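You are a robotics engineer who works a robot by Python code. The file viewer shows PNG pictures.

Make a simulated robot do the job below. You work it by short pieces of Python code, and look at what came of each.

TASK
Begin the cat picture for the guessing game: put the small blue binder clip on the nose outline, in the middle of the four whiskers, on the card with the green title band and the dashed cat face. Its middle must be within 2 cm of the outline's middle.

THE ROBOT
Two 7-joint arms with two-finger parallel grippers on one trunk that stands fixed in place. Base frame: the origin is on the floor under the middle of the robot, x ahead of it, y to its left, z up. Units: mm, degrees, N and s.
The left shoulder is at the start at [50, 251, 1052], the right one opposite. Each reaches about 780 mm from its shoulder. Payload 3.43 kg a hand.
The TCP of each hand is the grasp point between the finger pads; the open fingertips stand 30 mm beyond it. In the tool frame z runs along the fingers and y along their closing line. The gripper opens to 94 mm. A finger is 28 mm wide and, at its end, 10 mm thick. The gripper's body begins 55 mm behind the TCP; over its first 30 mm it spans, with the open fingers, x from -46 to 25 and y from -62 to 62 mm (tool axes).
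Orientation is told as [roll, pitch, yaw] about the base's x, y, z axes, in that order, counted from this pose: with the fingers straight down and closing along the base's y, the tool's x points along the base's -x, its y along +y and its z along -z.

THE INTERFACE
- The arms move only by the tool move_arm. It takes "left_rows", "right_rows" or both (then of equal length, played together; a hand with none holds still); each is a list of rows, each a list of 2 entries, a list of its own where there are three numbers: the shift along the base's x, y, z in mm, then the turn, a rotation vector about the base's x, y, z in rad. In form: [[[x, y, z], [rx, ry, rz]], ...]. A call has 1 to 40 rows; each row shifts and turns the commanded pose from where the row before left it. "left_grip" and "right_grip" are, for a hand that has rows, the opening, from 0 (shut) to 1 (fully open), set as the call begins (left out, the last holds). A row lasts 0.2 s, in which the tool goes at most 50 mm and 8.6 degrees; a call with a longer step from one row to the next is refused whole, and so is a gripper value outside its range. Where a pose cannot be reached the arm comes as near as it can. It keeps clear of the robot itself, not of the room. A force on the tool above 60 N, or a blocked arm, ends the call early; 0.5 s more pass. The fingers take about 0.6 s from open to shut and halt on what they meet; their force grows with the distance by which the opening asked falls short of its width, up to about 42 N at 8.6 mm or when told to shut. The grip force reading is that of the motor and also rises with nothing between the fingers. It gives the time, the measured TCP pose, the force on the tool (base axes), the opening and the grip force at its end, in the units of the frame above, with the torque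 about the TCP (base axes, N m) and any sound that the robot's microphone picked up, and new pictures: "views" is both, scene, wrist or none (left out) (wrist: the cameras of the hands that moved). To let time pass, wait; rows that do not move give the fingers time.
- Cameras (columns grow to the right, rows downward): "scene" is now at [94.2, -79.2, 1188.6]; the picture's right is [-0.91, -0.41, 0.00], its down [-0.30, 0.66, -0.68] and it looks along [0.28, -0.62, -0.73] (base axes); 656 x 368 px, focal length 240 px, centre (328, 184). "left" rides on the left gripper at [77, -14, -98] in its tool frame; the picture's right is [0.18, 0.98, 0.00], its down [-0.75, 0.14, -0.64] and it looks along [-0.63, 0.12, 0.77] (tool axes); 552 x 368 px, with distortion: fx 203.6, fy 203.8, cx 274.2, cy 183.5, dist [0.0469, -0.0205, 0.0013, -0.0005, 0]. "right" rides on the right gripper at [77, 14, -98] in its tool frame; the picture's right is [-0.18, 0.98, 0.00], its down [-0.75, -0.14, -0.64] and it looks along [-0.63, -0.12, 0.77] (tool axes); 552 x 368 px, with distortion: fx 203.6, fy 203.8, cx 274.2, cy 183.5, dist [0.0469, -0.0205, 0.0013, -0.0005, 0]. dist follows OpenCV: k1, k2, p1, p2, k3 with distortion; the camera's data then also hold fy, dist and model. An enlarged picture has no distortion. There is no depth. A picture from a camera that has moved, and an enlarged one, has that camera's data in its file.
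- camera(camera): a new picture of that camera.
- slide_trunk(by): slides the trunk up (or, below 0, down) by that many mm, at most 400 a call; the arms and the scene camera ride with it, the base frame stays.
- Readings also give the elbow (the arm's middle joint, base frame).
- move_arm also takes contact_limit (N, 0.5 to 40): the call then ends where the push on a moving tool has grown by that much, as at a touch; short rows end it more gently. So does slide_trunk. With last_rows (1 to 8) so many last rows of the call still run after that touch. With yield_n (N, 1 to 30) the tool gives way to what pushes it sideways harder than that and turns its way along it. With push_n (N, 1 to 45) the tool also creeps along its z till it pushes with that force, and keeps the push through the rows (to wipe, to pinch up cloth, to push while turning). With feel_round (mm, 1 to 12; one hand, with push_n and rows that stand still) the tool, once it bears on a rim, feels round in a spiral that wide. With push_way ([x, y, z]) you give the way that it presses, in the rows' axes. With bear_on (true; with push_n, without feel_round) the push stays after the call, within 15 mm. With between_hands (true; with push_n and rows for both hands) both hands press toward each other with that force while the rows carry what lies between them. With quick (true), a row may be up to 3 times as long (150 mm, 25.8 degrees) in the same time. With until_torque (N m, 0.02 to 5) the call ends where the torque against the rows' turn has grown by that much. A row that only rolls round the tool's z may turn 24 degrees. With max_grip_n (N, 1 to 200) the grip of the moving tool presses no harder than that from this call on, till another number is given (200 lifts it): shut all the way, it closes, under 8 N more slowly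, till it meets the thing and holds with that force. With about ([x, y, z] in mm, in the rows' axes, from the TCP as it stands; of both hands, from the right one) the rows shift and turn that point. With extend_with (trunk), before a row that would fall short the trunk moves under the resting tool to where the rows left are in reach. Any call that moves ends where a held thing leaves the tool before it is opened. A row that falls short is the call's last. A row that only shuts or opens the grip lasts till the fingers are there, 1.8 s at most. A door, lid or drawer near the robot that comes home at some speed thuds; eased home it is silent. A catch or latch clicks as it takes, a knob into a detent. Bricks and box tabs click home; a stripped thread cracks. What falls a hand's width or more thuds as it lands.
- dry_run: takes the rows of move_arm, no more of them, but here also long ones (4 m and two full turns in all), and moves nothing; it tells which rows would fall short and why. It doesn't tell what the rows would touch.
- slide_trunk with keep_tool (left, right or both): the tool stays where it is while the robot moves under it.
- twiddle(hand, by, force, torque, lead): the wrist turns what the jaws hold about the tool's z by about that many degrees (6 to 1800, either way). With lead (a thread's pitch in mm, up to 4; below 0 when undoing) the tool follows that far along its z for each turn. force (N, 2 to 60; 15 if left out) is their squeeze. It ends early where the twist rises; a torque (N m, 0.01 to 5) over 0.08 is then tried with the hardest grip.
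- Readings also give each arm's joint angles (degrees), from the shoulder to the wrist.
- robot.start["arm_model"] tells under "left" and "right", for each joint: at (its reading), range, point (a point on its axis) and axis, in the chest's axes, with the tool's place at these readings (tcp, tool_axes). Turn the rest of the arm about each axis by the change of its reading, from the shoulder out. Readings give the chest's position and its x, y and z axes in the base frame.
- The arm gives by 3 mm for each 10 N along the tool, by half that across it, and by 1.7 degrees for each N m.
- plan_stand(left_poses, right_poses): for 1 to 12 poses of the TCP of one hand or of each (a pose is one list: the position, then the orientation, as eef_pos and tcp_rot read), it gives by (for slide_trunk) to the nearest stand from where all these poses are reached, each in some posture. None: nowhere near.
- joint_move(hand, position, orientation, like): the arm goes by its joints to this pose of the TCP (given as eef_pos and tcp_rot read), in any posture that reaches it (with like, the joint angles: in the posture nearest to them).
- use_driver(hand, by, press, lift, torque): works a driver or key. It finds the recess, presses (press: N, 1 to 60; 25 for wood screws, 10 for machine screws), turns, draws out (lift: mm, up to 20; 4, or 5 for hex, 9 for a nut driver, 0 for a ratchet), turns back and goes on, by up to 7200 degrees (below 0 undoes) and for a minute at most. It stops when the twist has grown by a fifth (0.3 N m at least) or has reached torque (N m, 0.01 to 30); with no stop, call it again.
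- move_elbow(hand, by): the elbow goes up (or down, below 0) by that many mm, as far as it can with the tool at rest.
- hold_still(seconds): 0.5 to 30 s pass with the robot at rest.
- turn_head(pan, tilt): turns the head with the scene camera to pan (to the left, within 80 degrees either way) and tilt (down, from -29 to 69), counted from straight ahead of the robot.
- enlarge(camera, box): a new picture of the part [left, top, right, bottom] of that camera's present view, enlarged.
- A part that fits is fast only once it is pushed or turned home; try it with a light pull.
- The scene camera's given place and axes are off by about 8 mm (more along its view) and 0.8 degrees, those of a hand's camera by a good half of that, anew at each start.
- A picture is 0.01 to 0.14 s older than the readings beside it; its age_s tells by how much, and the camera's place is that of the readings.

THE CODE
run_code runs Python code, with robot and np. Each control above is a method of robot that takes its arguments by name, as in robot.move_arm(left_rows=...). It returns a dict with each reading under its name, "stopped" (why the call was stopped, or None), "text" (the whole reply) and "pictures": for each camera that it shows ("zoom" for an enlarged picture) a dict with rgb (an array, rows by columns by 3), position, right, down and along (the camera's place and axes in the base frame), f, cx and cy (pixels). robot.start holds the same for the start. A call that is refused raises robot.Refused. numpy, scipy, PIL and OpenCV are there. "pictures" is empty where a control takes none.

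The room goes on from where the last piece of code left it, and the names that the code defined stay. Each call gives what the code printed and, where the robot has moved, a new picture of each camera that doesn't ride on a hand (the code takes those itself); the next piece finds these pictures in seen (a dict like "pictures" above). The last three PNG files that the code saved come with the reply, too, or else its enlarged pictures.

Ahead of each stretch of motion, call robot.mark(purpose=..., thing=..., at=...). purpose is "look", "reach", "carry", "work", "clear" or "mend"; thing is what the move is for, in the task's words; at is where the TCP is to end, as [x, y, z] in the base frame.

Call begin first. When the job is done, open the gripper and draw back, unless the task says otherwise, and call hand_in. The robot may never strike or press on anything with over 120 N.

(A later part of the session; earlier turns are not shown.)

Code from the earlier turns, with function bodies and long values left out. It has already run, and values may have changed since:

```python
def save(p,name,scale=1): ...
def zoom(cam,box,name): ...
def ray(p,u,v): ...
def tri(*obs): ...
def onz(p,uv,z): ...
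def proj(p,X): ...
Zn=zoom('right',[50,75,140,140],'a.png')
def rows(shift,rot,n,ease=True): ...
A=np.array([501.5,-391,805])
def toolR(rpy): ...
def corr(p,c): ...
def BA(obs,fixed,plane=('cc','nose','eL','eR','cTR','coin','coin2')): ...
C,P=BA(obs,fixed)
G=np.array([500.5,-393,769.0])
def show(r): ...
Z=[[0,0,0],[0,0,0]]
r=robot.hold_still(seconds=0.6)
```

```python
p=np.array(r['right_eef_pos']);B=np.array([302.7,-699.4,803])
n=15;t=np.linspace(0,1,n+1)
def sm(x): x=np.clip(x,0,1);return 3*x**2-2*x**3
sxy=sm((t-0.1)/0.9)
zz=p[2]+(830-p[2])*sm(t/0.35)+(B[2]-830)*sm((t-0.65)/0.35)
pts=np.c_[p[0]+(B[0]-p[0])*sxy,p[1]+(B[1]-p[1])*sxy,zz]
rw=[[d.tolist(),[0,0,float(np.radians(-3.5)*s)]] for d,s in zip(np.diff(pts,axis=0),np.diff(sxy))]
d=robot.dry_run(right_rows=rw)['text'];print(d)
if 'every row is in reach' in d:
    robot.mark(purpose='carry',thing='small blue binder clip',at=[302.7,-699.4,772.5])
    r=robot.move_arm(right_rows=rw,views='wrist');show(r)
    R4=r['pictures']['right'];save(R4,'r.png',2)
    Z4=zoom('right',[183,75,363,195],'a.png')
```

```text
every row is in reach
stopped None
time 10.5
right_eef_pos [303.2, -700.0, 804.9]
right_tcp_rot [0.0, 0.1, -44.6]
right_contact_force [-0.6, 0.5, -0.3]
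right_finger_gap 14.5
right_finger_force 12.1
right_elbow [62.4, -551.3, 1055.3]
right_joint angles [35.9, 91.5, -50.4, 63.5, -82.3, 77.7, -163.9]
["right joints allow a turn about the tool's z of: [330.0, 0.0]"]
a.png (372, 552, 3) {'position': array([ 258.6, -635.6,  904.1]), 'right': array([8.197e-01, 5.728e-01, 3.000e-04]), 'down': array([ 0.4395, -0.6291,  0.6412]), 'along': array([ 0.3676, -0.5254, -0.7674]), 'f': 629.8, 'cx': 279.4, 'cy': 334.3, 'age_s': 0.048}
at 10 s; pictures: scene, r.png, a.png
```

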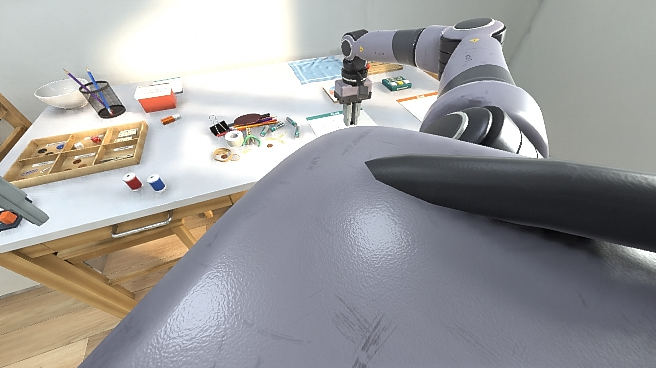

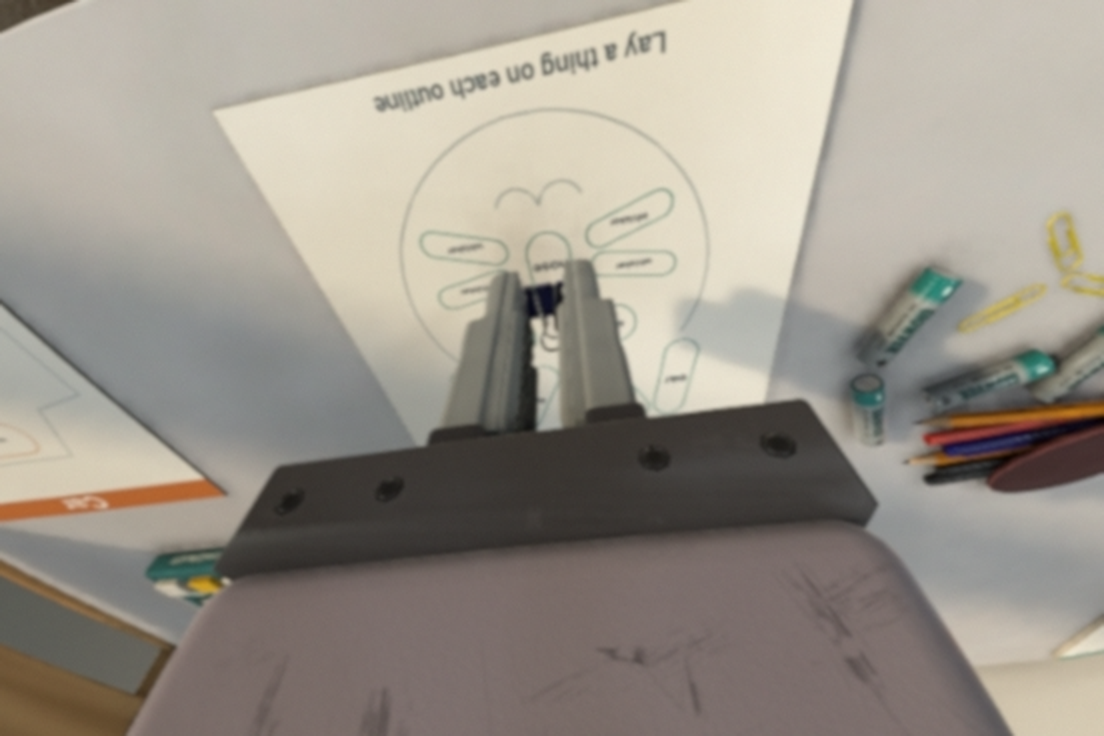

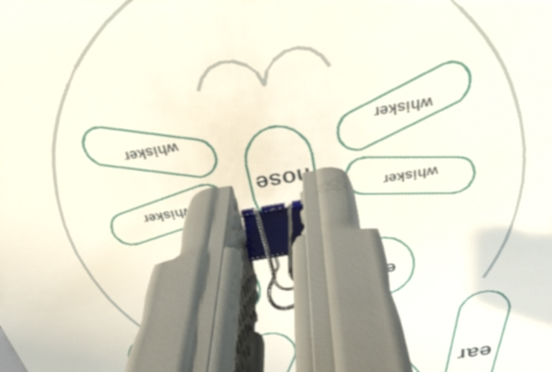

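```python
q=corr(Z4,C['r'])
for z in (740,742): print(onz(q,(284,180),z),onz(q,(277,126),z),onz(corr(Zn,C['r']),(239,250),z))
print(tri((q,(284,180)),(corr(Zn,C['r']),(239,251))),tri((q,(264,85)),(corr(Zn,C['r']),(248,175))))
print(robot.dry_run(right_rows=[[[0,0,-33],[0,0,0]],[[0,0,120],[0,0,0]]])['text'])
```

```text
[ 305.7 -701.8  740. ] [ 295.1 -690.   740. ] [ 305.4 -701.8  740. ]
[ 305.2 -701.   742. ] [ 294.7 -689.3  742. ] [ 304.9 -699.9  742. ]
(array([ 305.6, -701.7,  740.4]), [0.0, 0.0]) (array([ 286.6, -682.8,  740.5]), [0.5, 0.5])
every row is in reach
at 10 s; pictures: scene
```

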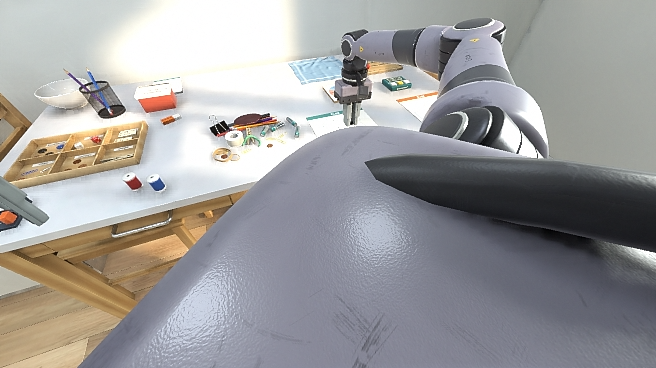

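```python
rw=rows([-0.4,1.0,-28],[0,0,0],6,ease=False)+rows([0,0,-5],[0,0,0],4,ease=False)
r=robot.move_arm(right_rows=rw,contact_limit=3);show(r)
Z5=zoom('right',[213,105,333,185],'a.png')
```

```text
stopped stopped in row 10 (right hand): the force on the tool changed by as much as was asked; the commanded pose now lies on the row's line, as far along as the tool got
time 13.2
right_eef_pos [302.0, -697.4, 773.7]
right_tcp_rot [0.0, 0.2, -44.6]
right_contact_force [0.6, 0.2, 0.7]
right_finger_gap 14.5
right_finger_force 12.1
right_elbow [69.1, -553.0, 1044.5]
right_joint angles [33.3, 89.9, -52.7, 62.8, -81.0, 72.9, -164.0]
["right joints allow a turn about the tool's z of: [330.0, 0.0]", "stopped in row 10 (right hand): the force on the tool changed by as much as was asked; the commanded pose now lies on the row's line, as far along as the tool got"]
a.png (372, 552, 3) {'position': array([ 257.2, -632.7,  871.3]), 'right': array([8.194e-01, 5.732e-01, 2.000e-04]), 'down': array([ 0.4396, -0.6285,  0.6417]), 'along': array([ 0.3679, -0.5257, -0.767 ]), 'f': 940.5, 'cx': 281.2, 'cy': 362.7, 'age_s': 0.027}
at 13 s; pictures: scene, a.png
```

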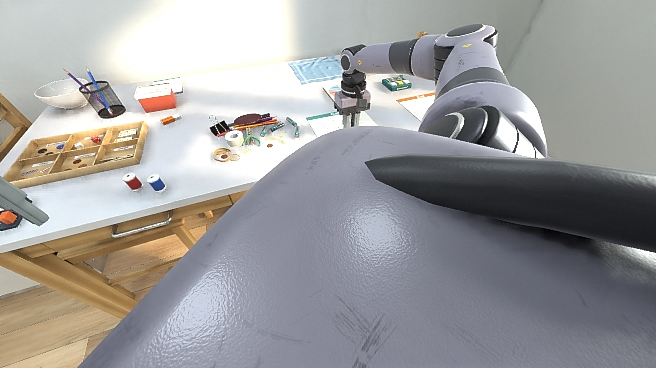

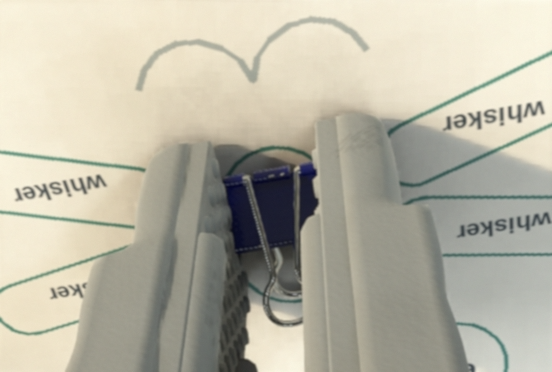

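```python
robot.mark(purpose='clear',thing='small blue binder clip',at=[302,-697.4,893])
r=robot.move_arm(right_rows=[Z],right_grip=0.5);show(r)
if r['right_finger_gap']>25:
    r=robot.move_arm(right_rows=rows([0,0,120],[0,0,0],6),right_grip=1.0,views='wrist');show(r)
    R6=r['pictures']['right'];save(R6,'r.png',2)
    uv=proj(R6,[305.5,-701.5,742]);print(uv)
    Z6=zoom('right',[int(uv[0]-54),int(uv[1]-36),int(uv[0]+54),int(uv[1]+36)],'a.png')
```

```text
stopped None
time 13.9
right_eef_pos [302.0, -697.4, 773.7]
right_tcp_rot [0.0, 0.2, -44.6]
right_contact_force [0.4, 0.0, 0.6]
right_finger_gap 46.6
right_finger_force 0.0
right_elbow [69.1, -553.0, 1044.5]
right_joint angles [33.3, 89.9, -52.7, 62.8, -81.0, 72.9, -164.0]
["right joints allow a turn about the tool's z of: [330.0, 0.0]"]
stopped None
time 15.6
right_eef_pos [303.4, -698.6, 893.6]
right_tcp_rot [-0.1, 0.2, -44.6]
right_contact_force [-0.1, -0.4, -0.1]
right_finger_gap 94.0
right_finger_force 0.0
right_elbow [56.0, -549.5, 1066.5]
right_joint angles [41.0, 93.9, -39.4, 65.3, -88.1, 92.9, -162.6]
["right joints allow a turn about the tool's z of: [330.0, -10.0]"]
[273.29725184 101.76593312]
a.png (372, 552, 3) {'position': array([ 259.9, -634.3,  992. ]), 'right': array([ 8.196e-01,  5.730e-01, -3.000e-04]), 'down': array([ 0.4408, -0.63  ,  0.6393]), 'along': array([ 0.3662, -0.5241, -0.7689]), 'f': 1045.8, 'cx': 282.0, 'cy': 605.5, 'age_s': 0.019}
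at 16 s; pictures: scene, r.png, a.png
```

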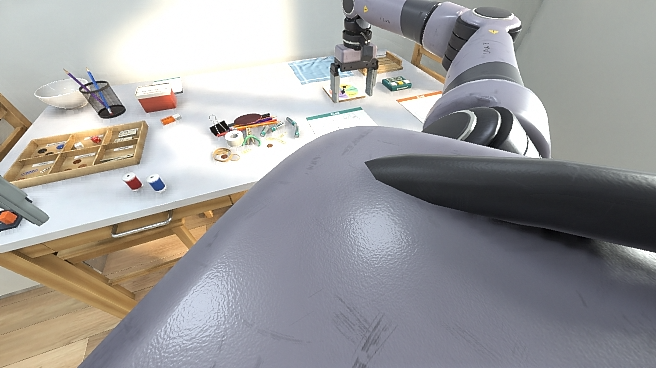

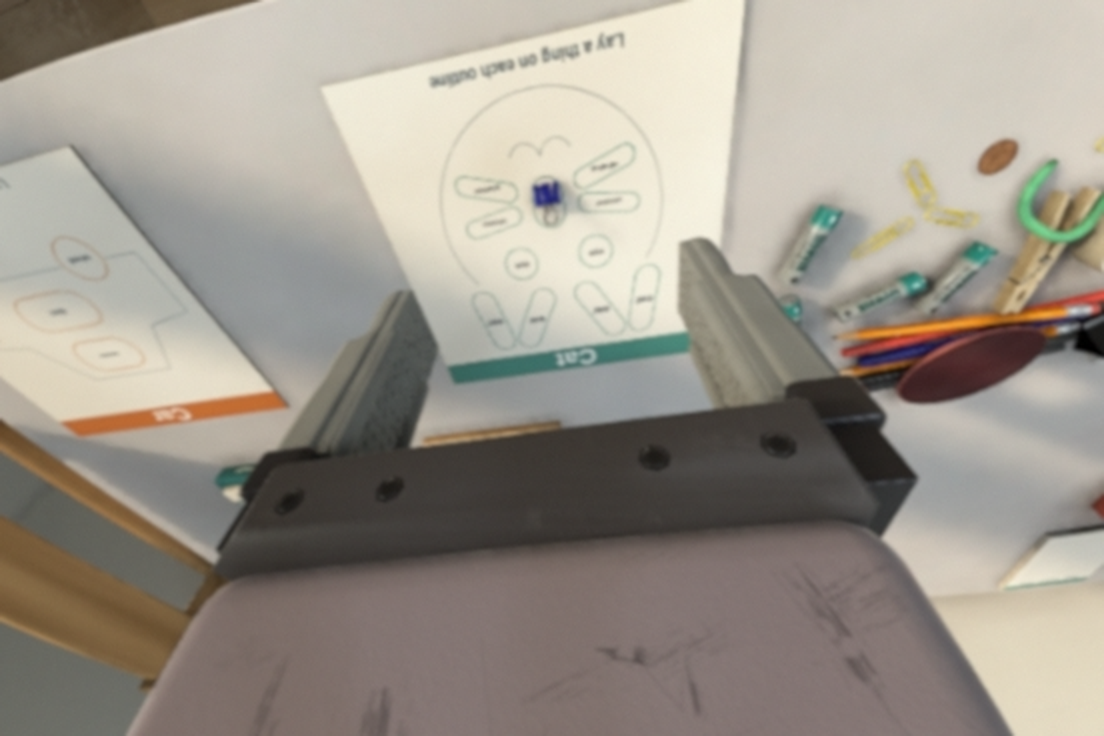

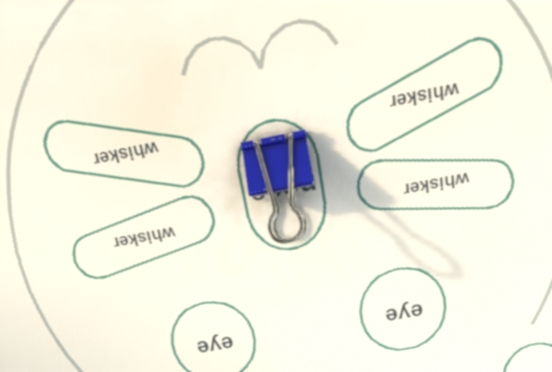

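```python
q=corr(Z6,C['r'])
nose=(onz(q,(275,120),741)+onz(q,(289,249),741))/2
body=onz(q,(277,163),745)
whole=(onz(q,(273,136),743)+onz(q,(288,240),750))/2
print(nose,body,whole,np.linalg.norm((body-nose)[:2]),np.linalg.norm((whole-nose)[:2]))
_=zoom('scene',[195,100,315,190],'b.png');_=zoom('scene',[0,100,170,200],'c.png')
```

```text
[ 306.15 -701.8   741.  ] [ 301.4 -697.   745. ] [ 305.1  -700.95  746.5 ] 6.75296231294086 1.350925608610537
b.png (368, 656, 3) {'position': array([  94.2,  -79.3, 1189.3]), 'right': array([-0.9113, -0.4118,  0.    ]), 'down': array([-0.3002,  0.6644, -0.6844]), 'along': array([ 0.2818, -0.6237, -0.7291]), 'f': 982.5, 'cx': 626.5, 'cy': 343.5, 'age_s': 0.031}
c.png (368, 656, 3) {'position': array([  94.2,  -79.3, 1189.3]), 'right': array([-0.9113, -0.4118,  0.    ]), 'down': array([-0.3002,  0.6644, -0.6844]), 'along': array([ 0.2818, -0.6237, -0.7291]), 'f': 884.2, 'cx': 1207.0, 'cy': 309.1, 'age_s': 0.031}
at 16 s; pictures: b.png, c.png
```

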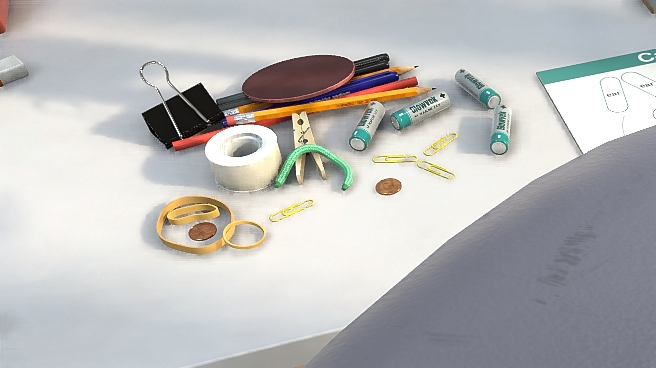

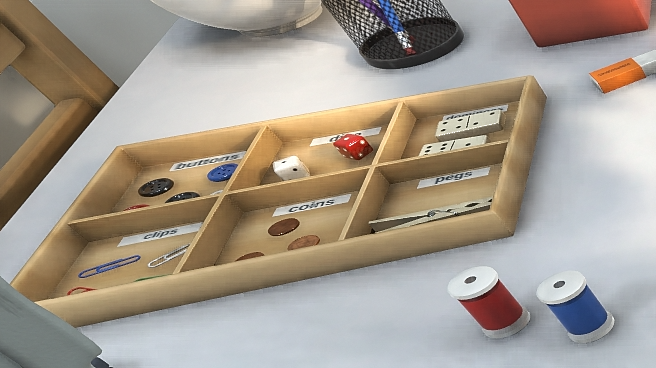

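Request:
hand_in()

```text
Handed in.
```

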